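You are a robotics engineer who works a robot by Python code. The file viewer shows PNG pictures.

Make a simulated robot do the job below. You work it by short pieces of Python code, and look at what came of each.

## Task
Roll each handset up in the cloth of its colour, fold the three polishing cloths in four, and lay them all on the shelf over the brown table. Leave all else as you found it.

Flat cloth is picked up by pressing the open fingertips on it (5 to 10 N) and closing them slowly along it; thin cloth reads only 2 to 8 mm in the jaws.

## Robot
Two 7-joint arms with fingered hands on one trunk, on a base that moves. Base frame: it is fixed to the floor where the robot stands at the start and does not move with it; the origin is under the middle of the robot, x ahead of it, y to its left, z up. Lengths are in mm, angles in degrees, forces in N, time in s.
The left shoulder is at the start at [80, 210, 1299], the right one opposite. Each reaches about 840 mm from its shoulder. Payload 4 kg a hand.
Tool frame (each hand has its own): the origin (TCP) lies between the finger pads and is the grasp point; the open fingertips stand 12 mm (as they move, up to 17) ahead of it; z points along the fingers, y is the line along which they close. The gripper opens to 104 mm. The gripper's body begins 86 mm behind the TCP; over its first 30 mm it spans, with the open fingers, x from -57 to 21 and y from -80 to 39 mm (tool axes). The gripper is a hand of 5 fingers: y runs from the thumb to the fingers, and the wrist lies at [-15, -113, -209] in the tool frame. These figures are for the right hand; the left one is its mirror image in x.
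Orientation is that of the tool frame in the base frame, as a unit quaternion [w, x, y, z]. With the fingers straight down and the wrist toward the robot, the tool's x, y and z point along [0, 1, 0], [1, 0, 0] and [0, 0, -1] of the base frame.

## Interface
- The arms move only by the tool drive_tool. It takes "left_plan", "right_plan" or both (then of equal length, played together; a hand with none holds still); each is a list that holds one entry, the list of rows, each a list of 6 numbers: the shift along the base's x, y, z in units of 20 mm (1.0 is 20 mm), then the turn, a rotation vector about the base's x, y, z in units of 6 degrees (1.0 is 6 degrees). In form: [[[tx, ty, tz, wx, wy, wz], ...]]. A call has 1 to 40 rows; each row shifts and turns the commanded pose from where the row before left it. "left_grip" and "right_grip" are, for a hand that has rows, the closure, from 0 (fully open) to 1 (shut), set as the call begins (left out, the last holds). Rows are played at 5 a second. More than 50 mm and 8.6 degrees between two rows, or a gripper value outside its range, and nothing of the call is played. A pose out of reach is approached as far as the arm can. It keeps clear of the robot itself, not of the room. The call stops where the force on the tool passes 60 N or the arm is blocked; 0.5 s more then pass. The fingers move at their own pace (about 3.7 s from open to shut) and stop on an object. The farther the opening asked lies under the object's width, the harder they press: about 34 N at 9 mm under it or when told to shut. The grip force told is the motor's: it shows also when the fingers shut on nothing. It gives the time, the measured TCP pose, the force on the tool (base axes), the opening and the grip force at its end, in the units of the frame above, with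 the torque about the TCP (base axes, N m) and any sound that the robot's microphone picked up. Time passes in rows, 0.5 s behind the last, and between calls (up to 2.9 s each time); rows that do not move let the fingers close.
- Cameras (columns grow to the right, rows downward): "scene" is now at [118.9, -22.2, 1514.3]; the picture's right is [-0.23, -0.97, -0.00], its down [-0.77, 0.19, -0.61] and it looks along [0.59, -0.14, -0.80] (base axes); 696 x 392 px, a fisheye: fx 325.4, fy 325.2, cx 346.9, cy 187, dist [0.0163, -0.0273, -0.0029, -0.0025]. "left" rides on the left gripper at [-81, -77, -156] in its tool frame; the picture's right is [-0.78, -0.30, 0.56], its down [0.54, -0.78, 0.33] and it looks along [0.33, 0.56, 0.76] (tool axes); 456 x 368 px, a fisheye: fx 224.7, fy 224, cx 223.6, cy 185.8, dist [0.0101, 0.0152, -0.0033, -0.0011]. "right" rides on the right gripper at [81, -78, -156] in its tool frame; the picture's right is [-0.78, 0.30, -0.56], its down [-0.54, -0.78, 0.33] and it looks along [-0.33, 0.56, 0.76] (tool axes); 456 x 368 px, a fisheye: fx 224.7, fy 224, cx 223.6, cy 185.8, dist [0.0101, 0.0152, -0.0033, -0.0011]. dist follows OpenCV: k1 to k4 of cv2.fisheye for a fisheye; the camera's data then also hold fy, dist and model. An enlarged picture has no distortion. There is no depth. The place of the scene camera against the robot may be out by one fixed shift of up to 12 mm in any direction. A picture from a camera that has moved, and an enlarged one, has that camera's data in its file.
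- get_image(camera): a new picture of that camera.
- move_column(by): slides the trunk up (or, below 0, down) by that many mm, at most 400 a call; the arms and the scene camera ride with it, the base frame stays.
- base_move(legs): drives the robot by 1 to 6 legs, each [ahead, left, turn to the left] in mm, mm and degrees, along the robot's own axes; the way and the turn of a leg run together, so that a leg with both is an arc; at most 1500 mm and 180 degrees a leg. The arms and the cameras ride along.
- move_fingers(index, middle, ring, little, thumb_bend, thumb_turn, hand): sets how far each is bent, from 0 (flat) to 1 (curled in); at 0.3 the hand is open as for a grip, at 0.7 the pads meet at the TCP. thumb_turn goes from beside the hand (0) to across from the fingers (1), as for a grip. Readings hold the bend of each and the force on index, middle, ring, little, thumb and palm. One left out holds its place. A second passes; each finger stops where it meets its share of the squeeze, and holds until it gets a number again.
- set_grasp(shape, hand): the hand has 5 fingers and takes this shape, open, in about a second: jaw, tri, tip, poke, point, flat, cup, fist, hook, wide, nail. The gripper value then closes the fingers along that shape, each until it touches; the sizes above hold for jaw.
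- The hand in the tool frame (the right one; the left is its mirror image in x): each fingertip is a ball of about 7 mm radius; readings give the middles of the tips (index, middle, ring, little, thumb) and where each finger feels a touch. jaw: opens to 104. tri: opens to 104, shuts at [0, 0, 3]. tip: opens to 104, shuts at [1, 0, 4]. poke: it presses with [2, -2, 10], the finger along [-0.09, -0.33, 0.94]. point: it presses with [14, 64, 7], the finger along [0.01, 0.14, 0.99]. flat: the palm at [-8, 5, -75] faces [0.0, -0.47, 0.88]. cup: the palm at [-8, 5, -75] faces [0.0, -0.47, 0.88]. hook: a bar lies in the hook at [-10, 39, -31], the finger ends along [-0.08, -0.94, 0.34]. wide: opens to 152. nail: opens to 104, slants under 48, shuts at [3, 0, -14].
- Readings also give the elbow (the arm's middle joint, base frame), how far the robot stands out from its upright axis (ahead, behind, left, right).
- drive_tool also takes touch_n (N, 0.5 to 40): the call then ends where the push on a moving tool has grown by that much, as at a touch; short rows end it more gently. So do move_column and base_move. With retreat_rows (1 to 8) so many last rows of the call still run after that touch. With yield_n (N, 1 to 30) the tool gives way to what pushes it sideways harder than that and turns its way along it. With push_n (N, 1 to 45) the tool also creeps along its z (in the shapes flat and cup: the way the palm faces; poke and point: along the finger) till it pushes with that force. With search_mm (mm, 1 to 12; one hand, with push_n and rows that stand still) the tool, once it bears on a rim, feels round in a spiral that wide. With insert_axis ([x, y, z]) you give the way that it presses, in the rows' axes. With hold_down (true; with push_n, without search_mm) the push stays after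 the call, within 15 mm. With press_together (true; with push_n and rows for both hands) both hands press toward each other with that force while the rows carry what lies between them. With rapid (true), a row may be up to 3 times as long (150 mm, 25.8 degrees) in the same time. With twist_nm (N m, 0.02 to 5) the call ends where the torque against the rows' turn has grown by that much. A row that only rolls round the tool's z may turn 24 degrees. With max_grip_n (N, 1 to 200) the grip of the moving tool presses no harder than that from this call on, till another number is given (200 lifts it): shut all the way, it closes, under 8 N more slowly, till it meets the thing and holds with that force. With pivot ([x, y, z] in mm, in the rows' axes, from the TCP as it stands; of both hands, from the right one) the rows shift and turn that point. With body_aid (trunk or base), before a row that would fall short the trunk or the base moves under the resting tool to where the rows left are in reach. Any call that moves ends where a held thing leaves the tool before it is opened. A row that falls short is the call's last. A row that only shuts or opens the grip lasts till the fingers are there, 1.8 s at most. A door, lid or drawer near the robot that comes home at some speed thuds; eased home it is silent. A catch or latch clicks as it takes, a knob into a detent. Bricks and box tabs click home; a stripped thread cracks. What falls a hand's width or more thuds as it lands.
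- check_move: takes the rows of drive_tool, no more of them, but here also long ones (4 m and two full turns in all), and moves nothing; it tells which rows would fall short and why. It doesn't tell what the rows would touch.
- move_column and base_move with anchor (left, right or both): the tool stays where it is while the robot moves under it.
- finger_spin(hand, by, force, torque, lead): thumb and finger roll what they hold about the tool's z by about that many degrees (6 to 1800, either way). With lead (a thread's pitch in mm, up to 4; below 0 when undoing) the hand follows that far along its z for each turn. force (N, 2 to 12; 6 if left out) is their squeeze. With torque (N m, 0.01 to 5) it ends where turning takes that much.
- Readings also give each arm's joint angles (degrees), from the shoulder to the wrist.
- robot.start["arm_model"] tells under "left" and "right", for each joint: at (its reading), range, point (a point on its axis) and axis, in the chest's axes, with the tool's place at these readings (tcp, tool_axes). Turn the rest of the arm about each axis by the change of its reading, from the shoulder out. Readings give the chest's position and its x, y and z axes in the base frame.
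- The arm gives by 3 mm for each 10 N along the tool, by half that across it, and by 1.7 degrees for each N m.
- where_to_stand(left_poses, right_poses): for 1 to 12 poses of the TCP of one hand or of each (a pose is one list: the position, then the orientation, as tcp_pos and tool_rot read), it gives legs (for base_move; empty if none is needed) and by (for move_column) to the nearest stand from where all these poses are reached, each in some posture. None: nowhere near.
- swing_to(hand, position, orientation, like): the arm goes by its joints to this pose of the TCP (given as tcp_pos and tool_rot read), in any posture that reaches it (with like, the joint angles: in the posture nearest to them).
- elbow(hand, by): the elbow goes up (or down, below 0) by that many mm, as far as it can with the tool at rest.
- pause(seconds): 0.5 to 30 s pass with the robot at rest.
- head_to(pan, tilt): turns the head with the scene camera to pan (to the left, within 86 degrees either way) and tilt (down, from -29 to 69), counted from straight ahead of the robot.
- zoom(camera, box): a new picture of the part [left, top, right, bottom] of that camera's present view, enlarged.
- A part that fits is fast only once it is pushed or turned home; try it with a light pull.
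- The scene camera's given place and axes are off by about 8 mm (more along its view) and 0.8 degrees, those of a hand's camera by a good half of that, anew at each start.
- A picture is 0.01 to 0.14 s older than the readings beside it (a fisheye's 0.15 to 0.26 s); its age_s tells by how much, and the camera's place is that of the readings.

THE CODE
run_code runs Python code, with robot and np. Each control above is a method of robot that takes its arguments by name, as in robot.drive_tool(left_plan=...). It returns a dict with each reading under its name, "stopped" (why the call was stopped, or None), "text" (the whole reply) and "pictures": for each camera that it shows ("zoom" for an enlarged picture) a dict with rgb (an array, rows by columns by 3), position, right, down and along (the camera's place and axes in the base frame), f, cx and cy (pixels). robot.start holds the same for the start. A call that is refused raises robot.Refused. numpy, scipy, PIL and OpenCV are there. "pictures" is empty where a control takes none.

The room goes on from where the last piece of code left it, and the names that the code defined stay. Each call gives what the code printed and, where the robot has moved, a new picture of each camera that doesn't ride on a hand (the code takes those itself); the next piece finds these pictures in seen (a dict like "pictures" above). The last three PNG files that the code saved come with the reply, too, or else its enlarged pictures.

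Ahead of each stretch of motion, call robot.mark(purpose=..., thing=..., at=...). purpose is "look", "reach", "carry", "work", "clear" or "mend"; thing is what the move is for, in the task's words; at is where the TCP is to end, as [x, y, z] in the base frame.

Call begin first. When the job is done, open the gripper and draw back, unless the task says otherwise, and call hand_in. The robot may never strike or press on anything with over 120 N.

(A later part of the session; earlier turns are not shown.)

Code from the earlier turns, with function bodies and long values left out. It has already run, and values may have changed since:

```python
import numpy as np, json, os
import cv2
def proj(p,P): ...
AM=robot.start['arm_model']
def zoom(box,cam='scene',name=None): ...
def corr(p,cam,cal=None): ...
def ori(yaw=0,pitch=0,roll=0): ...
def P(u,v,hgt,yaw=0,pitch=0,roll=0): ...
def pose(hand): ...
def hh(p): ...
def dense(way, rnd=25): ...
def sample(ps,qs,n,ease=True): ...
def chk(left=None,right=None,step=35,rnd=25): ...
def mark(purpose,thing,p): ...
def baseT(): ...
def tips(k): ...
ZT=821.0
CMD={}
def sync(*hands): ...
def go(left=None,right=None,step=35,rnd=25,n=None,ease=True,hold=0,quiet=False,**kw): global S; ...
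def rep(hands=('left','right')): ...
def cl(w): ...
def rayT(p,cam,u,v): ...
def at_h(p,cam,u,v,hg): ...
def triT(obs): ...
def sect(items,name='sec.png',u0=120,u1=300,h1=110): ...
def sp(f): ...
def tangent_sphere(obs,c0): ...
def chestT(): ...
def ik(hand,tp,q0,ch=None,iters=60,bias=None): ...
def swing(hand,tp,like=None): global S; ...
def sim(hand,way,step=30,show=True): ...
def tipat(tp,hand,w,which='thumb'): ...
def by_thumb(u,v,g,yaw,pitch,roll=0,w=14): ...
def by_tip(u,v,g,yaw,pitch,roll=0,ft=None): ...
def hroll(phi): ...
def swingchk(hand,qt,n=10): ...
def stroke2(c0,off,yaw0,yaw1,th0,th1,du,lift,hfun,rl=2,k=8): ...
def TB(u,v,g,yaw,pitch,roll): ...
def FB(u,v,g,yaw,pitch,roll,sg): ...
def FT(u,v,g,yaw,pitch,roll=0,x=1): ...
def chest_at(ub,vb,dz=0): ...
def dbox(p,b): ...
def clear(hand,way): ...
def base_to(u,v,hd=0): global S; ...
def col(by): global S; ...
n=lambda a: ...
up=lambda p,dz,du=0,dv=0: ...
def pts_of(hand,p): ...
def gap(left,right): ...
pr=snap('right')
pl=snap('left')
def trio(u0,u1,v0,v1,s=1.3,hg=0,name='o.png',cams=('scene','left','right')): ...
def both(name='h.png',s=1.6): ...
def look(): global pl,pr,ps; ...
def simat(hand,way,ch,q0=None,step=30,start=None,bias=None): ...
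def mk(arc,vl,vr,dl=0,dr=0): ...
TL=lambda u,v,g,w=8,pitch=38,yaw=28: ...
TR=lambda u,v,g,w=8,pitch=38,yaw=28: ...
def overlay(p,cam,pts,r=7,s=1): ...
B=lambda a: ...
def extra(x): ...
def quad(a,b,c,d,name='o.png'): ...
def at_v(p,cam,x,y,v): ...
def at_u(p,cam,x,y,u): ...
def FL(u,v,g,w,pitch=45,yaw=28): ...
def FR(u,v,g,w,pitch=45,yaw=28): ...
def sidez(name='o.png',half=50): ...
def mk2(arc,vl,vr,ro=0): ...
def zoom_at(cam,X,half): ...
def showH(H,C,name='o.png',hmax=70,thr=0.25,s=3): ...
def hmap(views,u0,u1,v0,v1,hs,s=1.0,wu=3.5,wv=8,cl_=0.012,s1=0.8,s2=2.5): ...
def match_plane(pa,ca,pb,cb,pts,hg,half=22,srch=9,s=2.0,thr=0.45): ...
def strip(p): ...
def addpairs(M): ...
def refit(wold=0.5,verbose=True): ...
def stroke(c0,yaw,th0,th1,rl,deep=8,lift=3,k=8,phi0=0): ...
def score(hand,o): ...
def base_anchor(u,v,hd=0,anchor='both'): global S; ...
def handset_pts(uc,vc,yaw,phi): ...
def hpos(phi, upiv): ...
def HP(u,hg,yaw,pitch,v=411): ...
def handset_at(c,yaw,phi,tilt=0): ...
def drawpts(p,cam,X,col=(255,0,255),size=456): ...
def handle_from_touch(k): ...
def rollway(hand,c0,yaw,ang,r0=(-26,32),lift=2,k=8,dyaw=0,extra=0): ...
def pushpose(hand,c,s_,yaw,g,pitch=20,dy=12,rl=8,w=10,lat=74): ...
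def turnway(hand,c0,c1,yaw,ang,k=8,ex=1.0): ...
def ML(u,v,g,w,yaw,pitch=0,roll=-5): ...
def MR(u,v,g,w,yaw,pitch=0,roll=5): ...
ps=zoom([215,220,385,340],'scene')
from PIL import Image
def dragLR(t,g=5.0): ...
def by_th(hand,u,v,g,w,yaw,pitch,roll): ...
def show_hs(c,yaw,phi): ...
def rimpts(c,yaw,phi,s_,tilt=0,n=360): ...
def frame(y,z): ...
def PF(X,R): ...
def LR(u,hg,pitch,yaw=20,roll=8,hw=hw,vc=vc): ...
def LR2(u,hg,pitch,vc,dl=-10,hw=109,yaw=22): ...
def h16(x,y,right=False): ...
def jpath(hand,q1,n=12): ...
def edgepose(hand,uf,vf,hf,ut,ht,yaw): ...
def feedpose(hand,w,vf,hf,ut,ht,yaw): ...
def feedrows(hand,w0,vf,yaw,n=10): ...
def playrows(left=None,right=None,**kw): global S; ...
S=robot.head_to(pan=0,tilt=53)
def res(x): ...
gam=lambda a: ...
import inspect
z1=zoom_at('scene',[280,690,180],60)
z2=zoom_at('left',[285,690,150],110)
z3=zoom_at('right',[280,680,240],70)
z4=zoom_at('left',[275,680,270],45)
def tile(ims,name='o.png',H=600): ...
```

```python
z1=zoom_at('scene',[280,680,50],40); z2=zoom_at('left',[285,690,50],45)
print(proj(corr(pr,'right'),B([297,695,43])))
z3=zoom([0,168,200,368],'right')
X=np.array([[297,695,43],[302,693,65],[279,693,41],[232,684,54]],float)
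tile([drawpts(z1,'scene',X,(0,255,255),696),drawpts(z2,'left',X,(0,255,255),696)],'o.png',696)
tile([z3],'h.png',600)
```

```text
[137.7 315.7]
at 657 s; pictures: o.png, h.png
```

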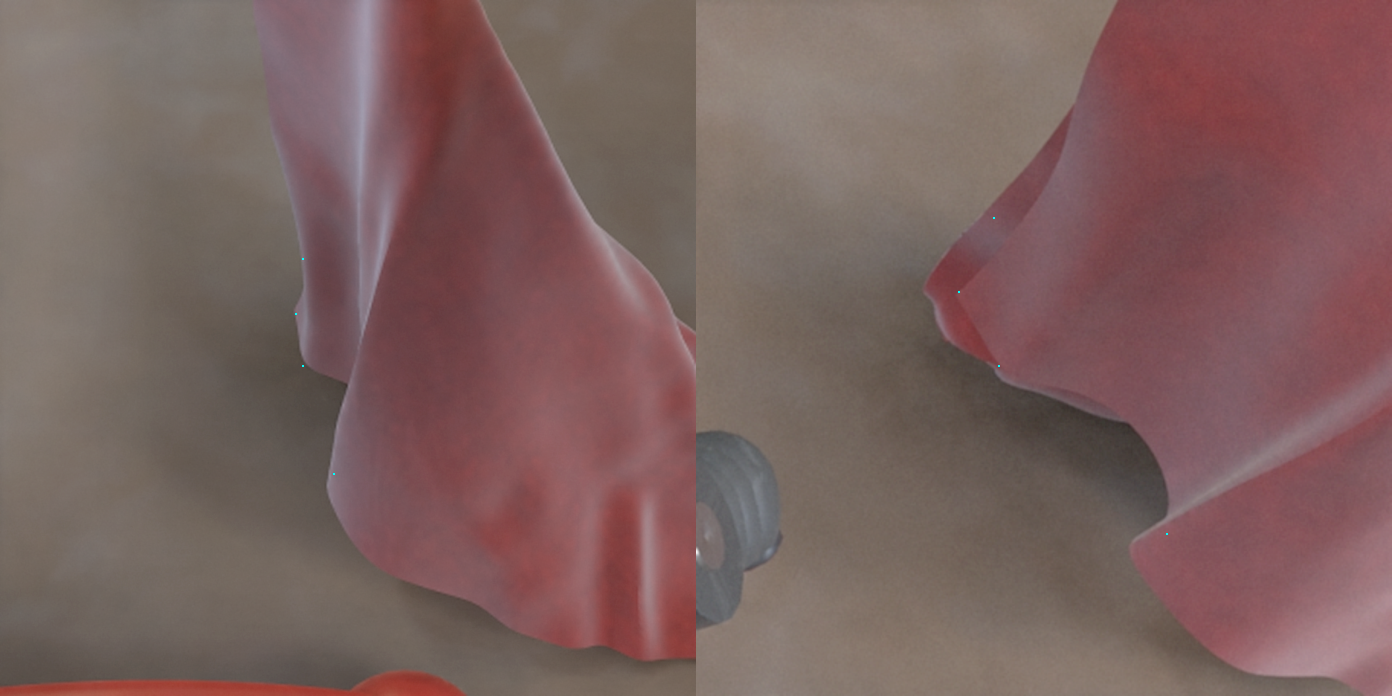

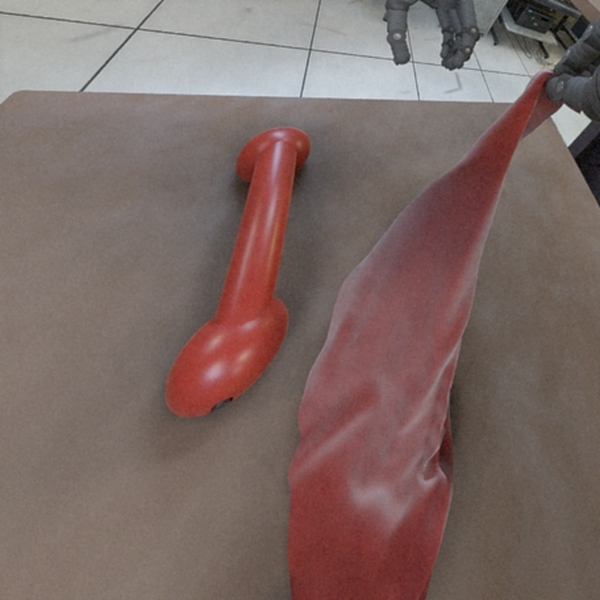

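```python
IDX=lambda w:[-6,w/2+7.3,3]
for ub in (-309,-265):
  for R_ in [(-70,20,-25),(-70,30,-25),(-70,30,-35),(-65,35,-35),(-75,35,-30),(-70,40,-30)]:
    w=26
    a=by_tip(316,683,70,*R_,IDX(w)); g=by_tip(286,683,60,*R_,IDX(w)); pre=by_tip(320,725,85,*R_,IDX(w))
    ch=chest_at(ub,711); st=up(CMD['left'],0,du=ub+309)
    o=simat('left',[pre,a,g],ch,start=st)
    R=ori(*R_)
    print(ub,R_,score('left',o),o[:,3].min().round(),o[-1,:7].round().astype(int).tolist(),'x',R.apply([1,0,0]).round(2),'wrist',hh(a[0]+R.apply([15,-113,-209])).round(),'cam',hh(a[0]+R.apply([-81,-77,-156])).round(),'thumb',hh(g[0]+R.apply([0,-w/2-7.8,2.5])).round(),'knuckle',hh(g[0]+R.apply([-14,30,-70])).round())
```

```text
-309 (-70, 20, -25) (0, 15, 240) 2.0 [0, 72, 11, 2, 55, -71, -96] x [ 0.9  0.2 -0.4] wrist [354. 897. 197.] cam [263. 825. 202.] thumb [278. 721.  44.] knuckle [303. 705. 129.]
-309 (-70, 30, -25) (0, 18, 261) 2.0 [3, 74, 14, 2, 61, -73, -110] x [ 0.9  0.1 -0.4] wrist [347. 915. 162.] cam [256. 845. 174.] thumb [279. 717.  38.] knuckle [299. 716. 125.]
-309 (-70, 30, -35) (0, 23, 329) 2.0 [5, 81, 13, 2, 60, -78, -109] x [ 0.9  0.  -0.5] wrist [379. 915. 143.] cam [286. 854. 171.] thumb [279. 717.  37.] knuckle [311. 717. 121.]
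-309 (-65, 35, -35) (0, 17, 308) 2.0 [7, 77, 15, 2, 63, -77, -113] x [ 0.9  0.1 -0.5] wrist [356. 925. 126.] cam [267. 858. 156.] thumb [277. 714.  34.] knuckle [306. 724. 118.]
-309 (-75, 35, -30) (0, 16, 338) 2.0 [5, 80, 13, 2, 61, -80, -115] x [ 0.9 -0.1 -0.4] wrist [382. 917. 135.] cam [283. 861. 158.] thumb [283. 716.  34.] knuckle [307. 720. 121.]
-309 (-70, 40, -30) (0, 19, 320) 2.0 [7, 76, 15, 2, 65, -80, -119] x [ 0.9 -0.  -0.4] wrist [360. 926. 117.] cam [266. 864. 142.] thumb [281. 713.  32.] knuckle [302. 727. 118.]
-265 (-70, 20, -25) (0, 14, 87) 2.0 [-4, 54, 9, 9, 56, -78, -87] x [ 0.9  0.2 -0.4] wrist [354. 897. 197.] cam [263. 825. 202.] thumb [278. 721.  44.] knuckle [303. 705. 129.]
-265 (-70, 30, -25) (0, 17, 127) 2.0 [-1, 57, 12, 2, 62, -79, -100] x [ 0.9  0.1 -0.4] wrist [347. 915. 162.] cam [256. 845. 174.] thumb [279. 717.  38.] knuckle [299. 716. 125.]
-265 (-70, 30, -35) (0, 17, 251) 2.0 [3, 73, 12, 2, 60, -80, -106] x [ 0.9  0.  -0.5] wrist [379. 915. 143.] cam [286. 854. 171.] thumb [279. 717.  37.] knuckle [311. 717. 121.]
-265 (-65, 35, -35) (0, 17, 228) 2.0 [4, 66, 14, 2, 64, -81, -107] x [ 0.9  0.1 -0.5] wrist [356. 925. 126.] cam [267. 858. 156.] thumb [277. 714.  34.] knuckle [306. 724. 118.]
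-265 (-75, 35, -30) (0, 17, 259) 2.0 [4, 74, 12, 2, 62, -82, -114] x [ 0.9 -0.1 -0.4] wrist [382. 917. 135.] cam [283. 861. 158.] thumb [283. 716.  34.] knuckle [307. 720. 121.]
-265 (-70, 40, -30) (0, 21, 244) 2.0 [5, 69, 14, 2, 65, -82, -118] x [ 0.9 -0.  -0.4] wrist [360. 926. 117.] cam [266. 864. 142.] thumb [281. 713.  32.] knuckle [302. 727. 118.]
at 657 s; pictures: none, as the robot has not moved
```

```python
zA=zoom_at('left',[285,690,50],45); zS=zoom_at('scene',[280,680,50],40)
R_=(-8,5,-50); w=42
g=by_tip(314,686,66,*R_,IDX(w)); R=g[1]
pre=(g[0]-R.apply([0,0,38]),R)
print(hh(g[0]),hh(pre[0]),'thumb',hh(g[0]+R.apply([0,-w/2-7.8,2.5])),'mid',hh(g[0]+R.apply([11,w/2+7.3,4])),'ring',hh(g[0]+R.apply([28,w/2+7.3,0])))
o=sim('left',[pre,g]); clear('left',[pre,g]); print(score('left',o))
r=chk(left=[pre,g])
```

```text
[287.2 696.   60.9] [289.1 725.1  85.2] thumb [258.6 698.1  56.8] mid [316.6 695.9  52.4] ring [319.4 709.6  42. ]
end [-15.  28.  17.  50.  57. -49. -24.   0.] min [-15.  19.  17.  50.  47. -69. -24.   0.] max [ -6.  28.  20.  83.  57. -49.  -4.   0.] elbow [-108.8  887.2  219.5]
left clear (shelf, table): {'wrist': (123, 118), 'cam': (118, 192), 'neck': (120, 102), 'back': (82, 68), 'fing': (95, 55)}
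(46, 7, 0)
every row is in reach
left fingertips at the last pose, as now bent (base frame): [[1172.0, -242.0, 886.0], [1183.0, -246.0, 873.0], [1196.0, -250.0, 863.0], [1214.0, -256.0, 861.0], [1188.0, -188.0, 877.0]]
at 657 s; pictures: scene, 1311_zoom.png, 1313_zoom.png
```

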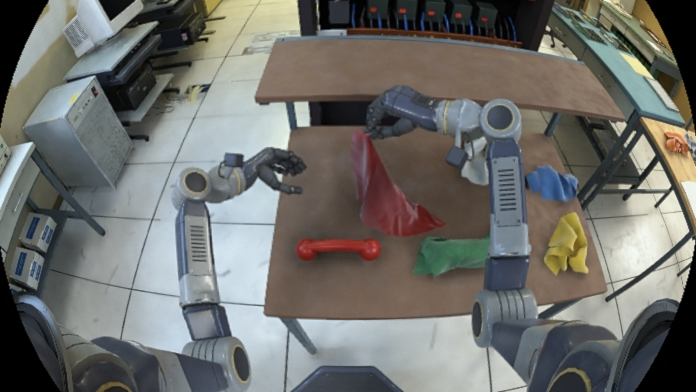

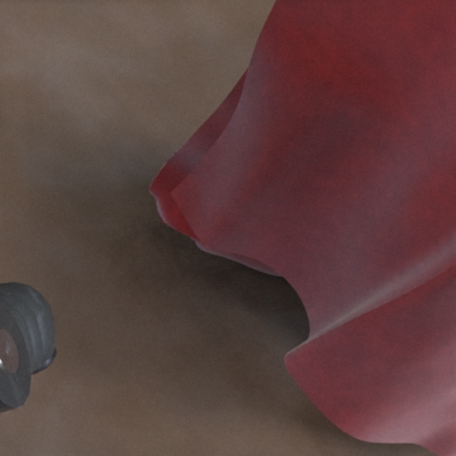

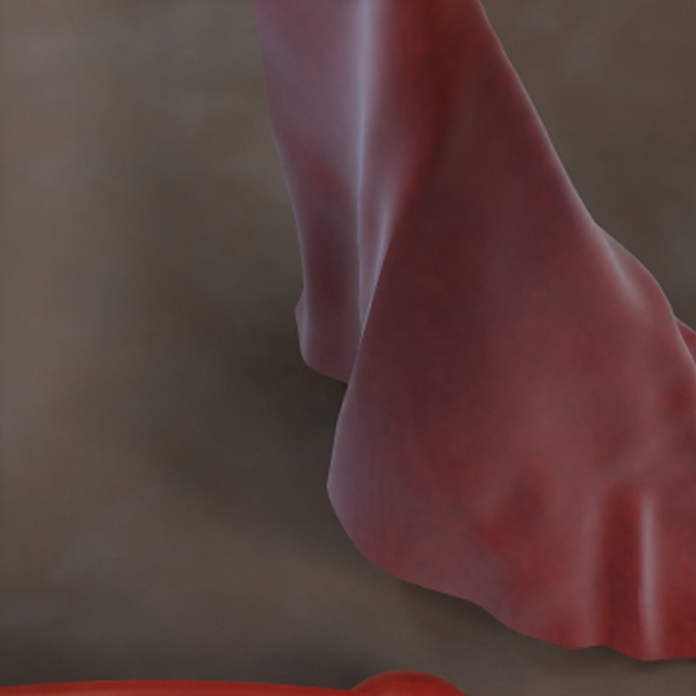

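```python
mark('reach','red cloth',g)
go(left=[pre],step=25)
look(); zB=zoom_at('left',[290,690,50],50)
tile([zA,zB],'o.png',684); both()
```

```text
L [289.4 724.7  84.8] ypr [ -7.9   5.2 -50.2] F [ 2.  -0.1 -2. ] w 41.8 gf 0.0 ff [0.0, 0.0, 0.0, 0.1, 0.0, 0.0] q [-12, 27, 17, 56, 55, -55, -20]
at 659 s; pictures: scene, o.png, h.png
```

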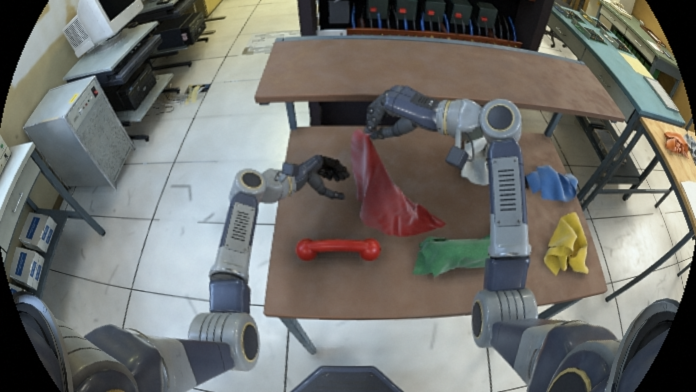

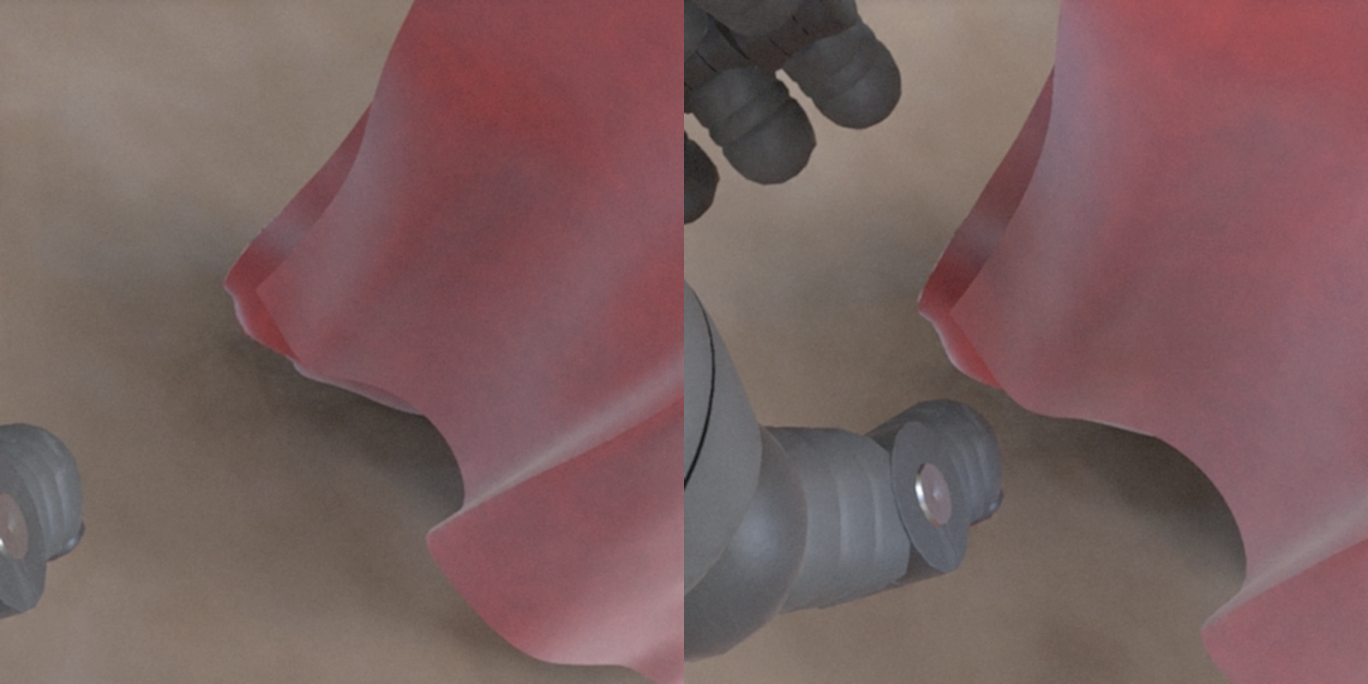

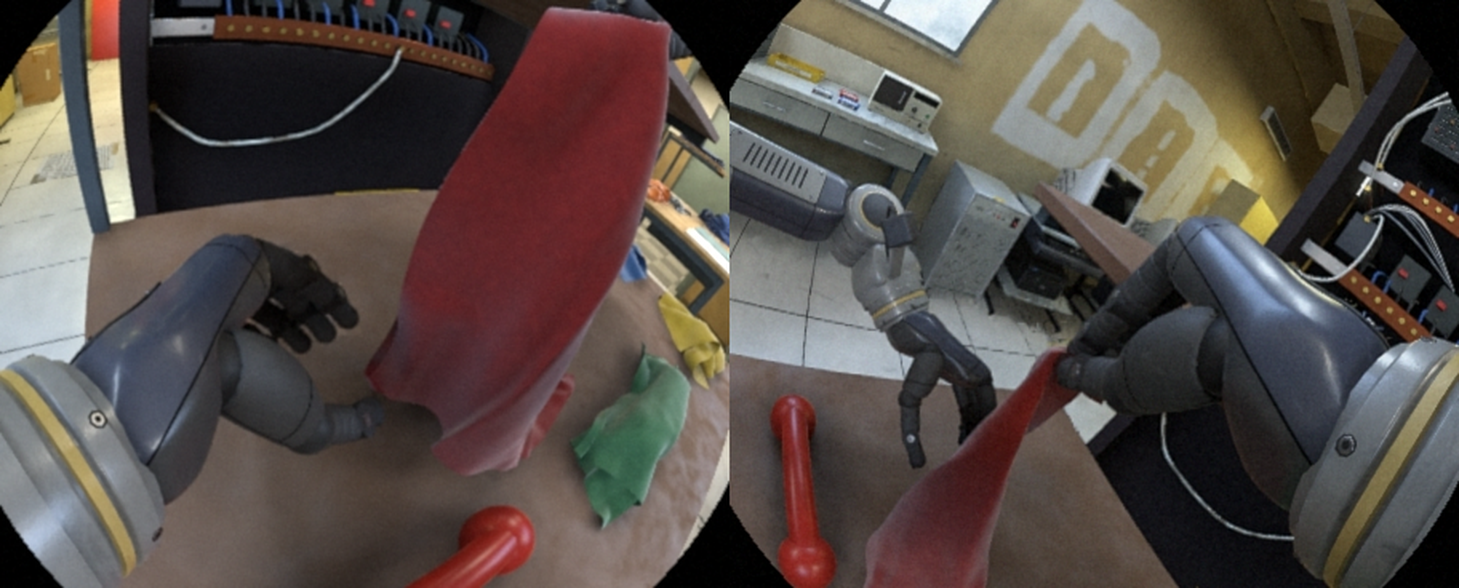

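```python
k=456/684
for n,a,b in [('B',(257,291),(951-684,311)),('inner corner',(224,283),(918-684,303)),('inner2',(245,332),(948-684,357)),('lobe2',(427,541),(1201-684,629)),('K',(303,372),(1022-684,408))]:
    print(n,triT([(zA,'left',a[0]*k,a[1]*k),(zB,'left',b[0]*k,b[1]*k)]))
print(triT([(zA,'left',257*k,291*k),(zB,'left',267*k,311*k),(zS,'scene',295,313)]))
print(triT([(zA,'left',303*k,372*k),(zB,'left',338*k,408*k),(zS,'scene',304,360)]))
X=np.vstack([[hh(g[0]+R.apply(t)) for t in S['left_fingertips']],tips('left'),[hh(g[0])]])
tile([drawpts(zB,'left',X,(0,255,255),912)],'o.png',912)
```

```text
B (array([295.7, 697.4,  45.3]), array([0.7, 0.7]))
inner corner (array([308. , 692.8,  27.2]), array([0.5, 0.5]))
inner2 (array([298.5, 688.9,  20.1]), array([1.1, 1.1]))
lobe2 (array([237.2, 678. ,  31.3]), array([0.8, 0.8]))
K (array([281.1, 686. ,  30.1]), array([0.9, 0.9]))
(array([297.4, 695.3,  42.1]), array([0.9, 0.6, 0.4]))
(array([277.2, 693.1,  42.8]), array([2.2, 0.2, 2.1]))
at 659 s; pictures: o.png
```

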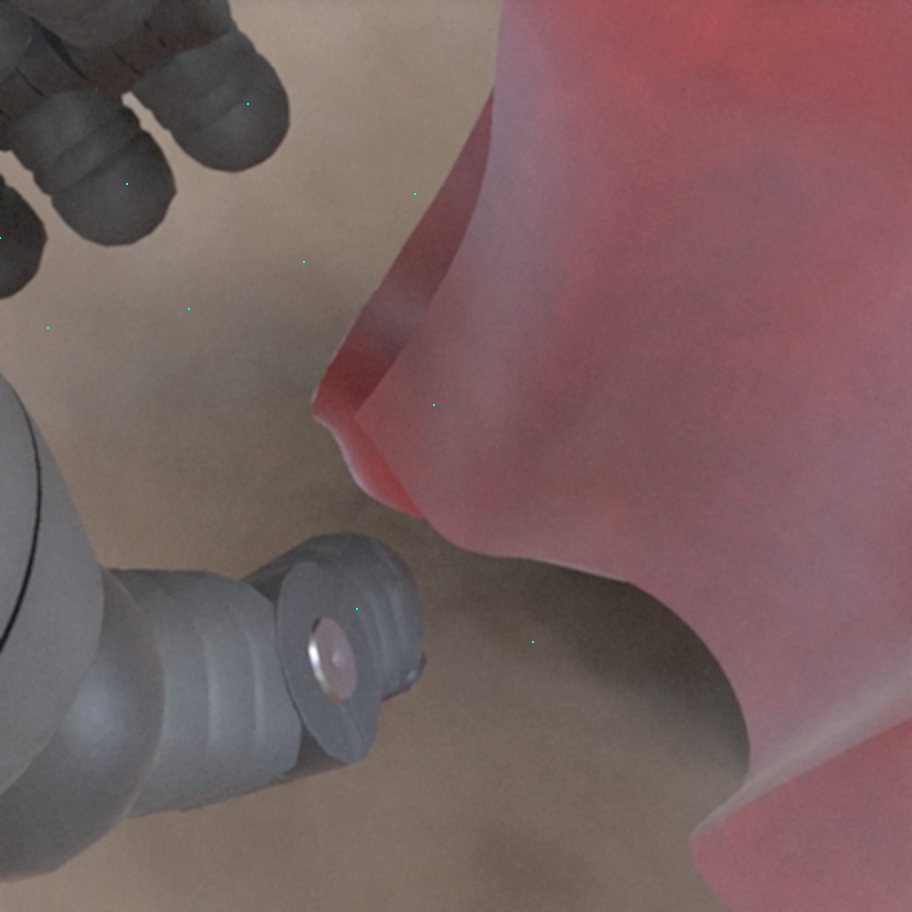

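```python
zC=zoom_at('left',[297,693,45],26); zD=zoom_at('left',[300,690,130],60); zS2=zoom_at('scene',[292,690,45],20)
X=np.array([[297,695,43],[308,693,27],[298.5,689,20],[281,686,30]],float)
def enh(a):
    a=a.astype(float); lo,hi=np.percentile(a,1),np.percentile(a,99.7); return np.clip((a-lo)/(hi-lo)*255,0,255).astype(np.uint8)
tile([enh(cv2.fastNlMeansDenoisingColored(zC['rgb'],None,3,3)),enh(zD['rgb'])],'o.png',720)
tile([drawpts(zS2,'scene',X,(0,255,255),696)],'h.png',696)
```

```text
at 659 s; pictures: o.png, h.png
```

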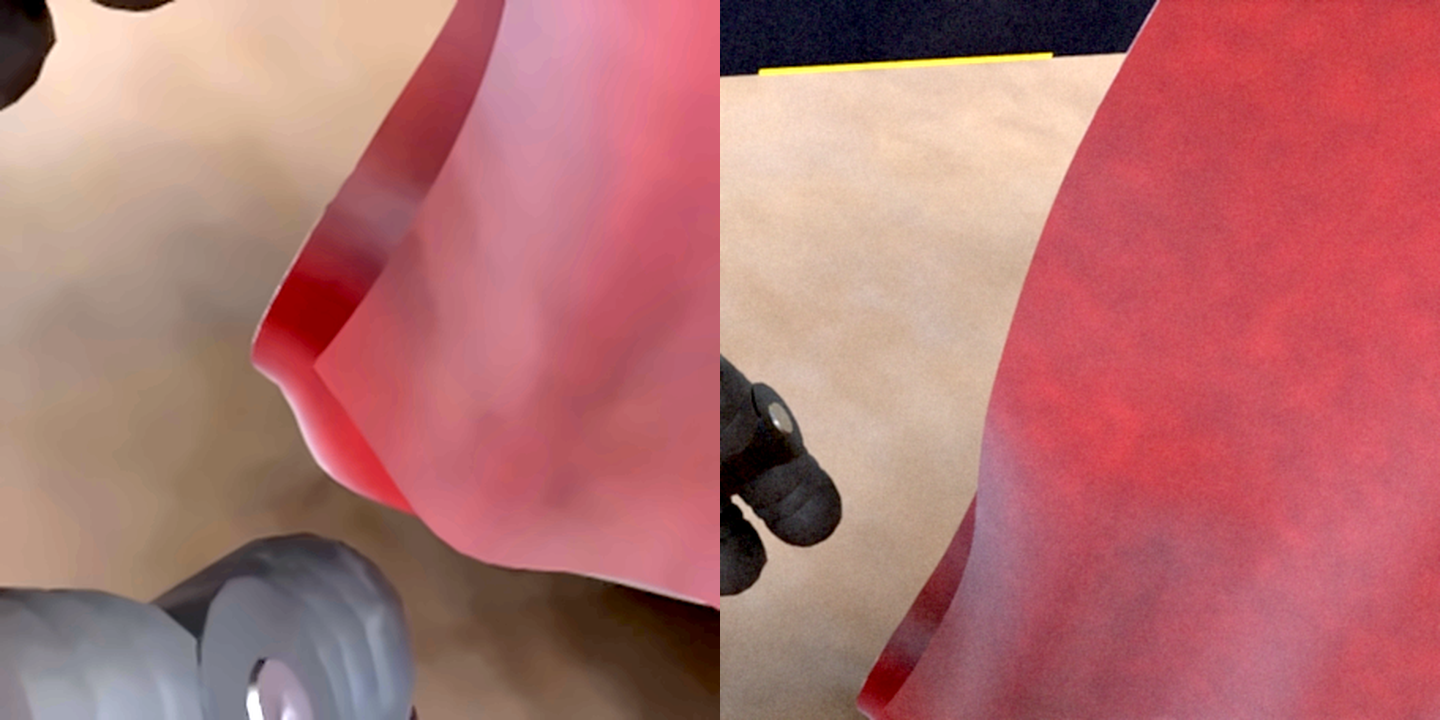

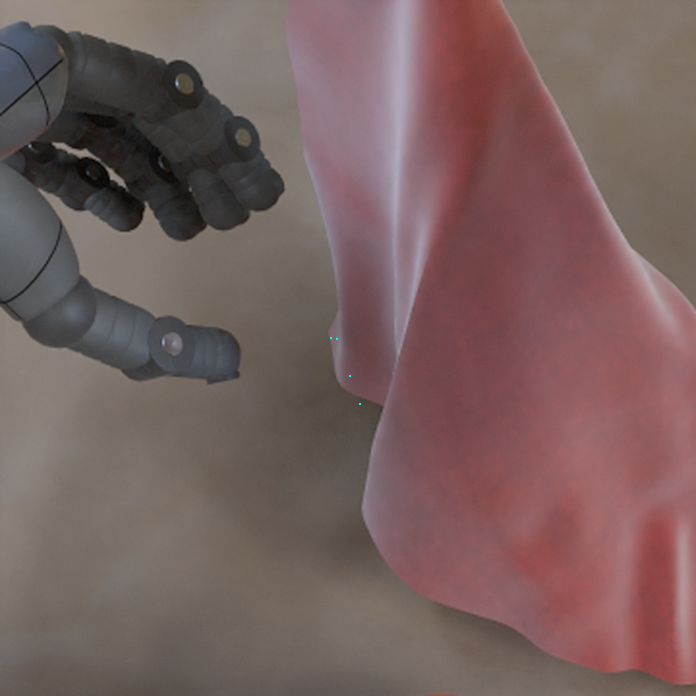

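```python
for ub in (-309,-260):
  for R_ in [(-25,8,-35),(-30,10,-30),(-35,12,-25),(-40,12,-20),(-40,10,-35),(-50,10,-35),(-55,10,-40)]:
    w=30; R=ori(*R_)
    g=(np.array([297,690,ZT+29.])-R.apply([0,0,3]),R)
    pre=up(g,18,du=18,dv=12)
    ch=chest_at(ub,711); st=up(CMD['left'],0,du=ub+309)
    o=simat('left',[pre,g],ch,start=st)
    f=lambda t:hh(g[0]+R.apply(t)).round().astype(int).tolist()
    print(ub,R_,score('left',o),o[:,3].min().round(),'th',f([0,-w/2-7.8,2.5]),'i',f([-6,w/2+7.3,3]),'m',f([11,w/2+7.3,4]),'r',f([28,w/2+7.3,0]),'l',f([42,w/2+9,-14]))
```

```text
-309 (-25, 8, -35) (31, 6, 0) 33.0 th [277, 700, 26] i [315, 676, 36] m [321, 688, 25] r [329, 702, 19] l [338, 719, 22]
-309 (-30, 10, -30) (32, 5, 0) 34.0 th [278, 701, 25] i [313, 675, 36] m [321, 686, 27] r [331, 700, 22] l [341, 716, 27]
-309 (-35, 12, -25) (32, 5, 0) 34.0 th [279, 703, 25] i [311, 673, 36] m [321, 685, 28] r [332, 698, 25] l [343, 713, 32]
-309 (-40, 12, -20) (33, 5, 0) 35.0 th [280, 705, 25] i [310, 672, 36] m [321, 683, 29] r [332, 696, 27] l [344, 710, 36]
-309 (-40, 10, -35) (0, 12, 37) 2.0 th [280, 705, 25] i [310, 673, 36] m [320, 682, 26] r [331, 693, 19] l [345, 707, 23]
-309 (-50, 10, -35) (0, 16, 181) 2.0 th [283, 707, 25] i [307, 670, 36] m [318, 678, 26] r [332, 687, 19] l [347, 699, 23]
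-309 (-55, 10, -40) (0, 16, 233) 2.0 th [284, 709, 25] i [305, 670, 37] m [317, 675, 25] r [330, 683, 17] l [347, 693, 19]
-260 (-25, 8, -35) (49, 3, 0) 51.0 th [277, 700, 26] i [315, 676, 36] m [321, 688, 25] r [329, 702, 19] l [338, 719, 22]
-260 (-30, 10, -30) (50, 4, 0) 52.0 th [278, 701, 25] i [313, 675, 36] m [321, 686, 27] r [331, 700, 22] l [341, 716, 27]
-260 (-35, 12, -25) (50, 4, 0) 52.0 th [279, 703, 25] i [311, 673, 36] m [321, 685, 28] r [332, 698, 25] l [343, 713, 32]
-260 (-40, 12, -20) (51, 4, 0) 53.0 th [280, 705, 25] i [310, 672, 36] m [321, 683, 29] r [332, 696, 27] l [344, 710, 36]
-260 (-40, 10, -35) (32, 5, 0) 34.0 th [280, 705, 25] i [310, 673, 36] m [320, 682, 26] r [331, 693, 19] l [345, 707, 23]
-260 (-50, 10, -35) (13, 7, 0) 15.0 th [283, 707, 25] i [307, 670, 36] m [318, 678, 26] r [332, 687, 19] l [347, 699, 23]
-260 (-55, 10, -40) (0, 15, 111) 2.0 th [284, 709, 25] i [305, 670, 37] m [317, 675, 25] r [330, 683, 17] l [347, 693, 19]
at 659 s; pictures: none, as the robot has not moved
```

```python
w=32; R=ori(-42,12,-22)
g=(np.array([297,690,ZT+29.])-R.apply([0,0,3]),R)
w1=up(g,16,du=15,dv=24)
print(score('left',sim('left',[w1,g])))
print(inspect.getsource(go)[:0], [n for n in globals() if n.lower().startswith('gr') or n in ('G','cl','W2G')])
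mark('reach','red cloth',g)
go(left=[w1,g],step=14,rnd=10,left_grip=1-32/104)
look(); zB2=zoom_at('left',[297,690,35],40); zS2=zoom_at('scene',[292,690,45],25)
tile([zB2,zS2],'o.png',700); print(tips('left'))
```

```text
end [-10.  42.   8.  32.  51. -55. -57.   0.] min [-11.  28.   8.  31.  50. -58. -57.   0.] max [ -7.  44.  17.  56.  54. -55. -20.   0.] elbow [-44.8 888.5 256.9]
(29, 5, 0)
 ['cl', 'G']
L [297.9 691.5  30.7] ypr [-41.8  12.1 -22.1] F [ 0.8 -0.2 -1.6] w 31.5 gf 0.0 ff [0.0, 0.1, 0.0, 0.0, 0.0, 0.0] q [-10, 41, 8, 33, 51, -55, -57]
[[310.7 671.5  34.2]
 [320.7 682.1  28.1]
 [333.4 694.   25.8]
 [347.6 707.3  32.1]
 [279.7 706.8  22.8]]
at 663 s; pictures: scene, o.png
```

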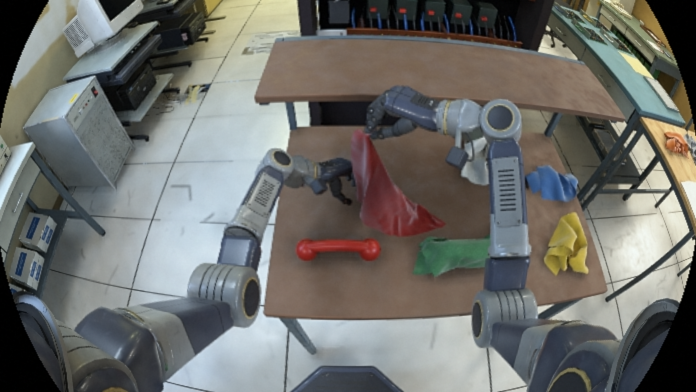

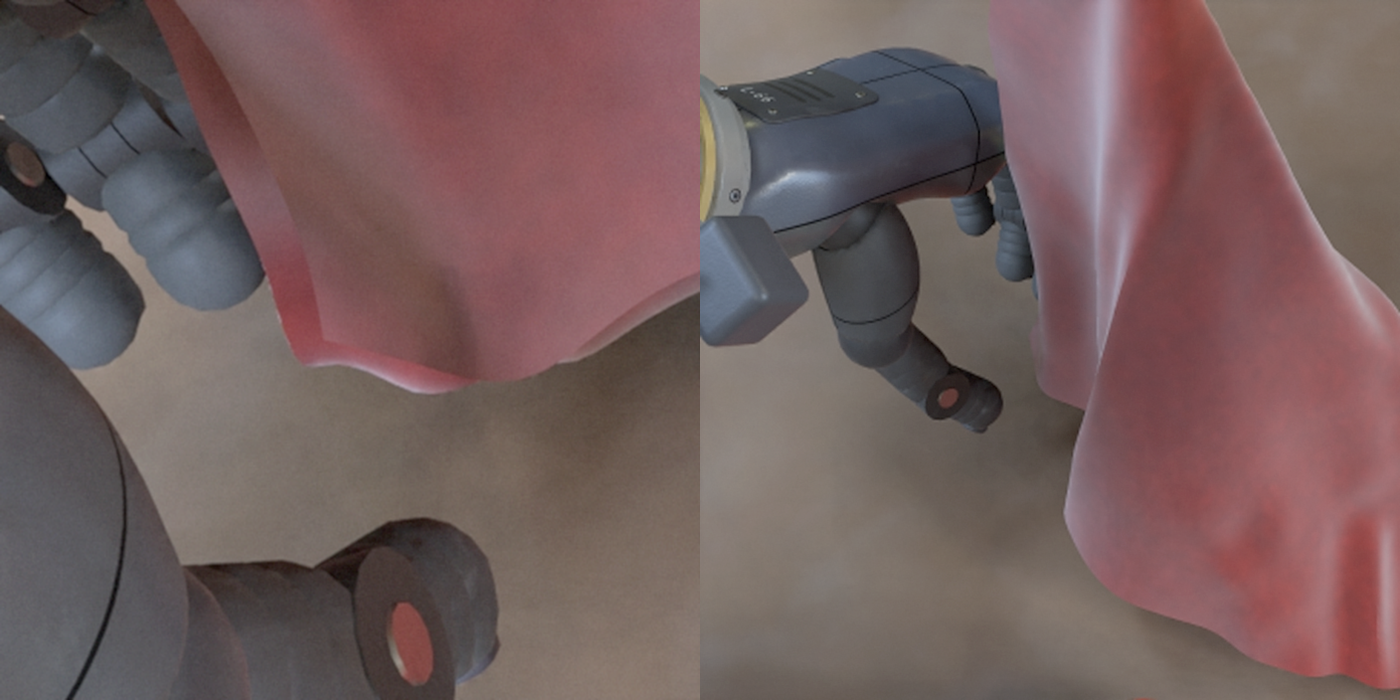

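```python
k2=456/700
for n,a,b in [('fold',(267,311),(323,338)),('B',(234,303),(303,365)),('inner2',(264,357),(420,392))]:
    print(n,triT([(zB,'left',a[0]*k,a[1]*k),(zB2,'left',b[0]*k2,b[1]*k2)]))
p_,R_=pose('left')
X=np.array([hh(p_+R_.apply(t)) for t in ([-6,7,4],[11,7,4],[0,-8,3])]); print(X)
tile([drawpts(zB2,'left',np.vstack([X,tips('left')]),(0,255,255),912)],'o.png',912)
```

```text
fold (array([304.2, 688.4,  28.5]), array([0.2, 0.2]))
B (array([315.6, 685.3,  11.8]), array([0.5, 0.5]))
inner2 (array([311.1, 675.3,  -6.7]), array([0.2, 0.2]))
[[298.6 681.5  30.8]
 [310.1 692.3  24.5]
 [291.8 695.5  26.3]]
at 663 s; pictures: o.png
```

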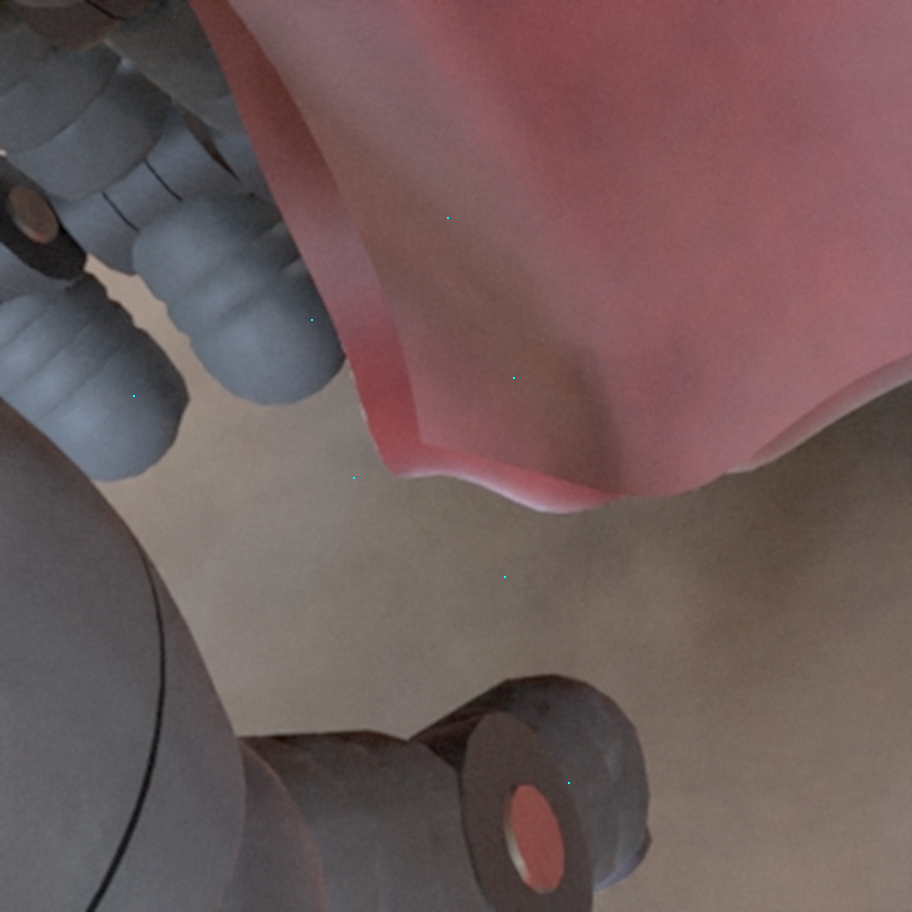

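```python
g2=up(pose('left'),6,du=0.5,dv=-0.5)
mark('work','red cloth',g2)
sync('left')
go(left=[g2],n=2,ease=False,hold=8,left_grip=1,max_grip_n=14)
look(); zB3=zoom_at('left',[297,690,35],40); zS3=zoom_at('scene',[292,690,45],25)
tile([zB3,zS3],'o.png',700); print(tips('left'))
```

```text
L [298.1 690.6  36.7] ypr [-41.7  12.2 -22.1] F [ 0.6 -0.1 -1.3] w 0.0 gf 13.7 ff [0.0, 0.1, 0.0, 0.1, 0.0, 0.1] q [-10, 41, 8, 35, 50, -56, -56]
[[292.  679.9  38.2]
 [306.4 695.8  29.1]
 [316.4 708.8  25.6]
 [330.  721.9  32.4]
 [297.  690.4  33. ]]
at 665 s; pictures: scene, o.png
```

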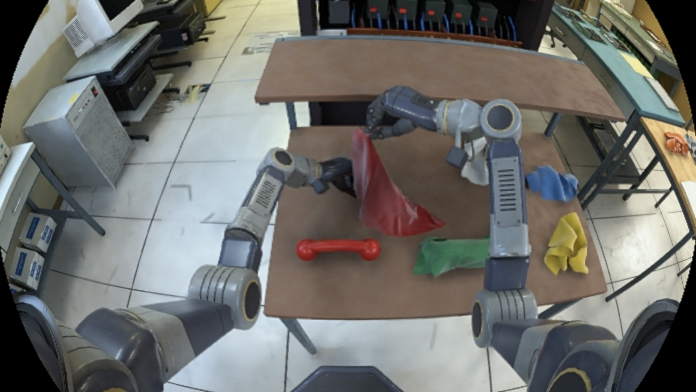

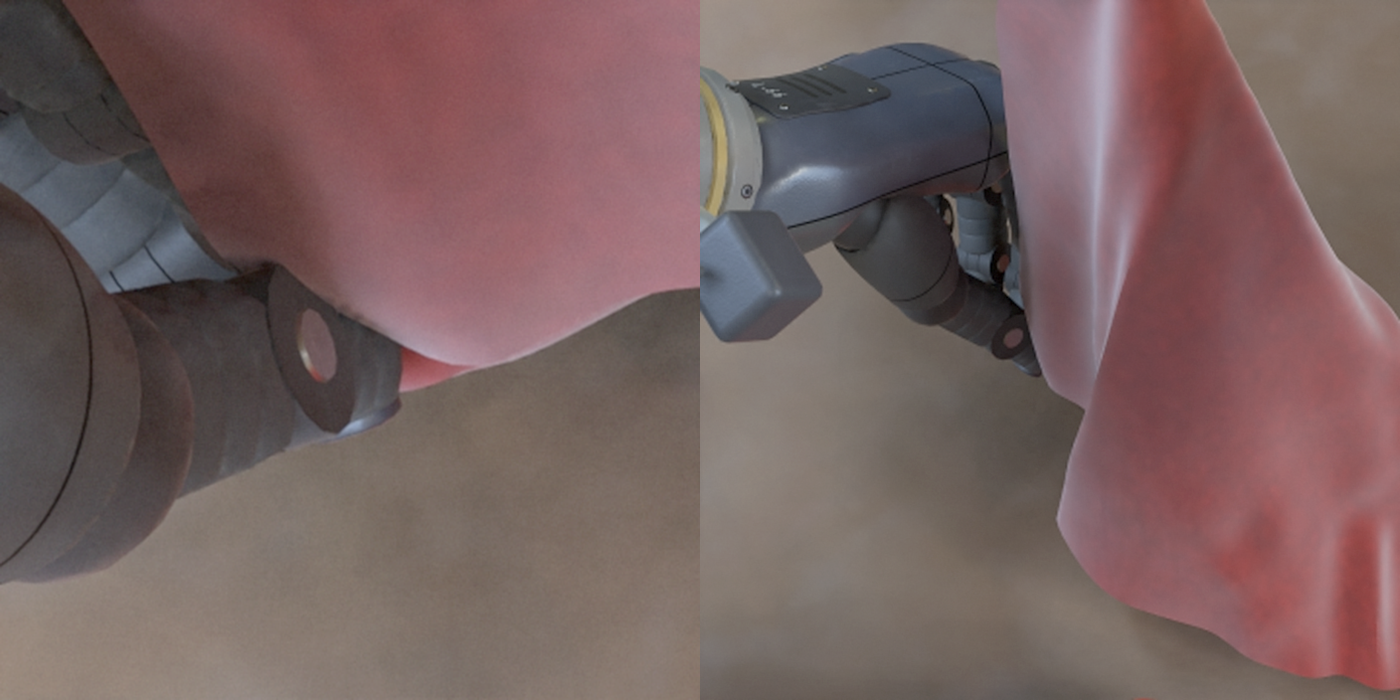

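```python
sync()
def dists(L,Rr,n=20):
    D={k:dense([CMD[k]]+list(w),25) for k,w in (('left',L),('right',Rr))}
    a=sample(*D['left'],n,True); b=sample(*D['right'],n,True)
    print('dist',[int(np.linalg.norm(x[0]-y[0])) for x,y in zip(a,b)])
L=[P(292,770,85,-34,18,-18),P(270,835,190,-26,26,-12),P(250,853,290,-22,33,-8)]
Rr=[P(250,622,300,55,35,6)]
dists(L,Rr); gap(L,Rr)
print(score('left',sim('left',L)),score('right',sim('right',Rr))); clear('left',L); clear('right',Rr)
```

```text
dist [251, 248, 243, 239, 237, 236, 234, 230, 226, 223, 221, 221, 222, 223, 223, 222, 222, 224, 226, 229, 231]
hand gap min 124 at 0 end 194
end [ -2.  19.  13. 108.  37. -69. -28.   0.] min [-10.  19.   8.  33.  37. -69. -56.   0.] max [ -2.  42.  13. 108.  50. -55. -28.   0.] elbow [-146.3  916.8  203.7]
end [ 18.  33.  -9.  88.  68. -81. -48.   0.] min [ 12.  33. -10.  83.  68. -81. -52.   0.] max [ 18.  34.  -9.  88.  69. -75. -48.   0.] elbow [-85.7 456.7 231.6]
(31, 9, 0) (34, 3, 0)
left clear (shelf, table): {'wrist': (72, 141), 'cam': (147, 167), 'neck': (97, 115), 'back': (50, 73), 'fing': (35, 49)}
right clear (shelf, table): {'wrist': (111, 330), 'cam': (191, 346), 'neck': (90, 326), 'back': (45, 319), 'fing': (30, 311)}
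at 665 s; pictures: none, as the robot has not moved
```

```python
mark('work','red cloth',L[-1])
go(left=L,right=Rr,step=24)
look(); both()
```

```text
L [249.9 853.2 290. ] ypr [-22.2  32.9  -8. ] F [ 1.  -1.4 -2. ] w 0.0 gf 14.2 ff [0.0, 0.0, 0.0, 0.0, 0.1, 0.0] q [-1, 19, 12, 108, 38, -70, -28]
R [250.2 622.2 299.9] ypr [55.2 35.2  6.1] F [ 0.5  1.1 -1. ] w 0.0 gf 15.8 ff [0.0, 0.0, 0.0, 0.0, 0.0, 0.0] q [18, 33, -8, 89, 68, -81, -48]
at 669 s; pictures: scene, h.png
```

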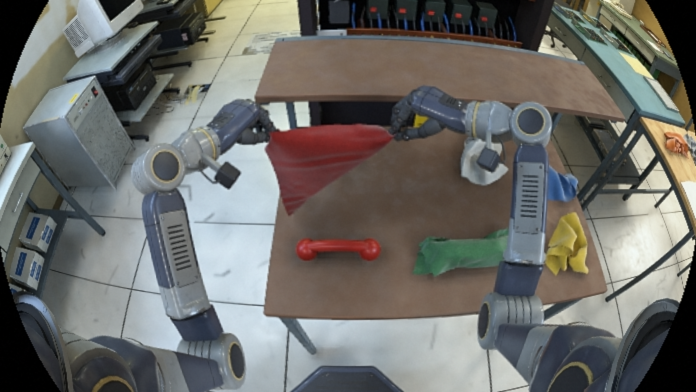

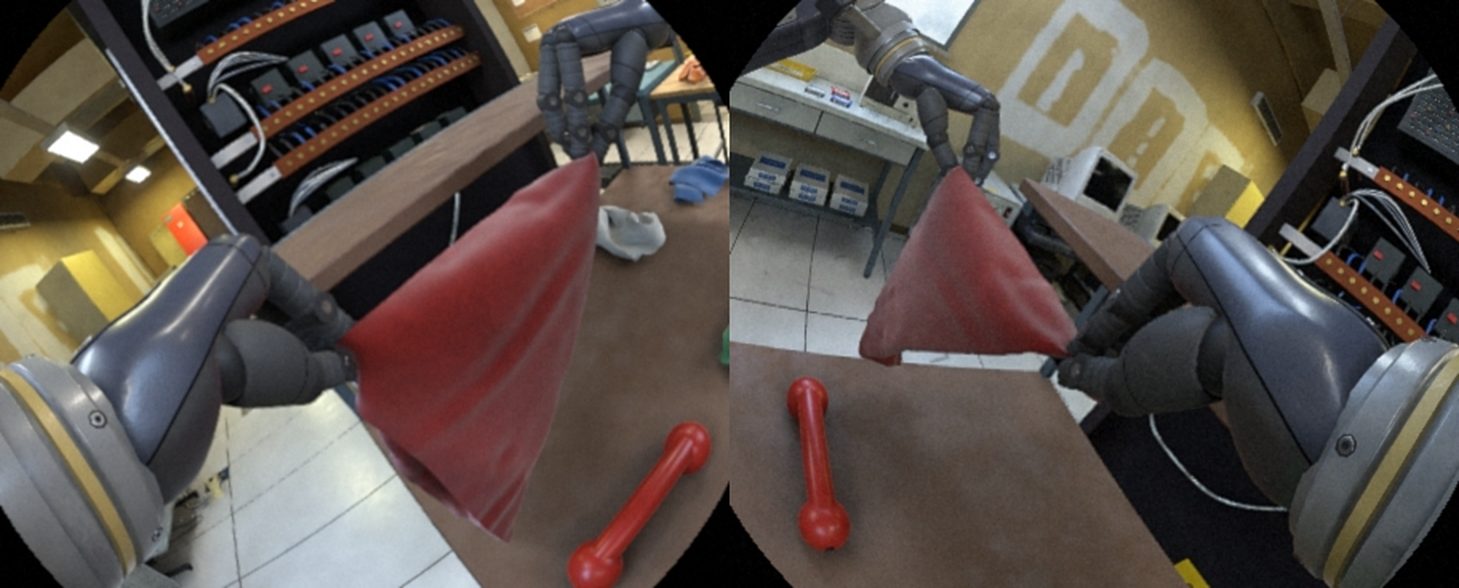

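```python
print(triT([(ps,'scene',289,215),(pl,'left',*h16(512,540))]))
z1=zoom_at('scene',[250,750,230],75); z2=zoom_at('left',[250,820,200],70); z3=zoom_at('right',[250,800,220],80); z4=zoom_at('left',[250,850,285],35)
tile([z1,z2],'o.png',700); tile([z3,z4],'h.png',700)
```

```text
(array([208.4, 847.1,  85.8]), array([0., 0.]))
at 670 s; pictures: o.png, h.png
```

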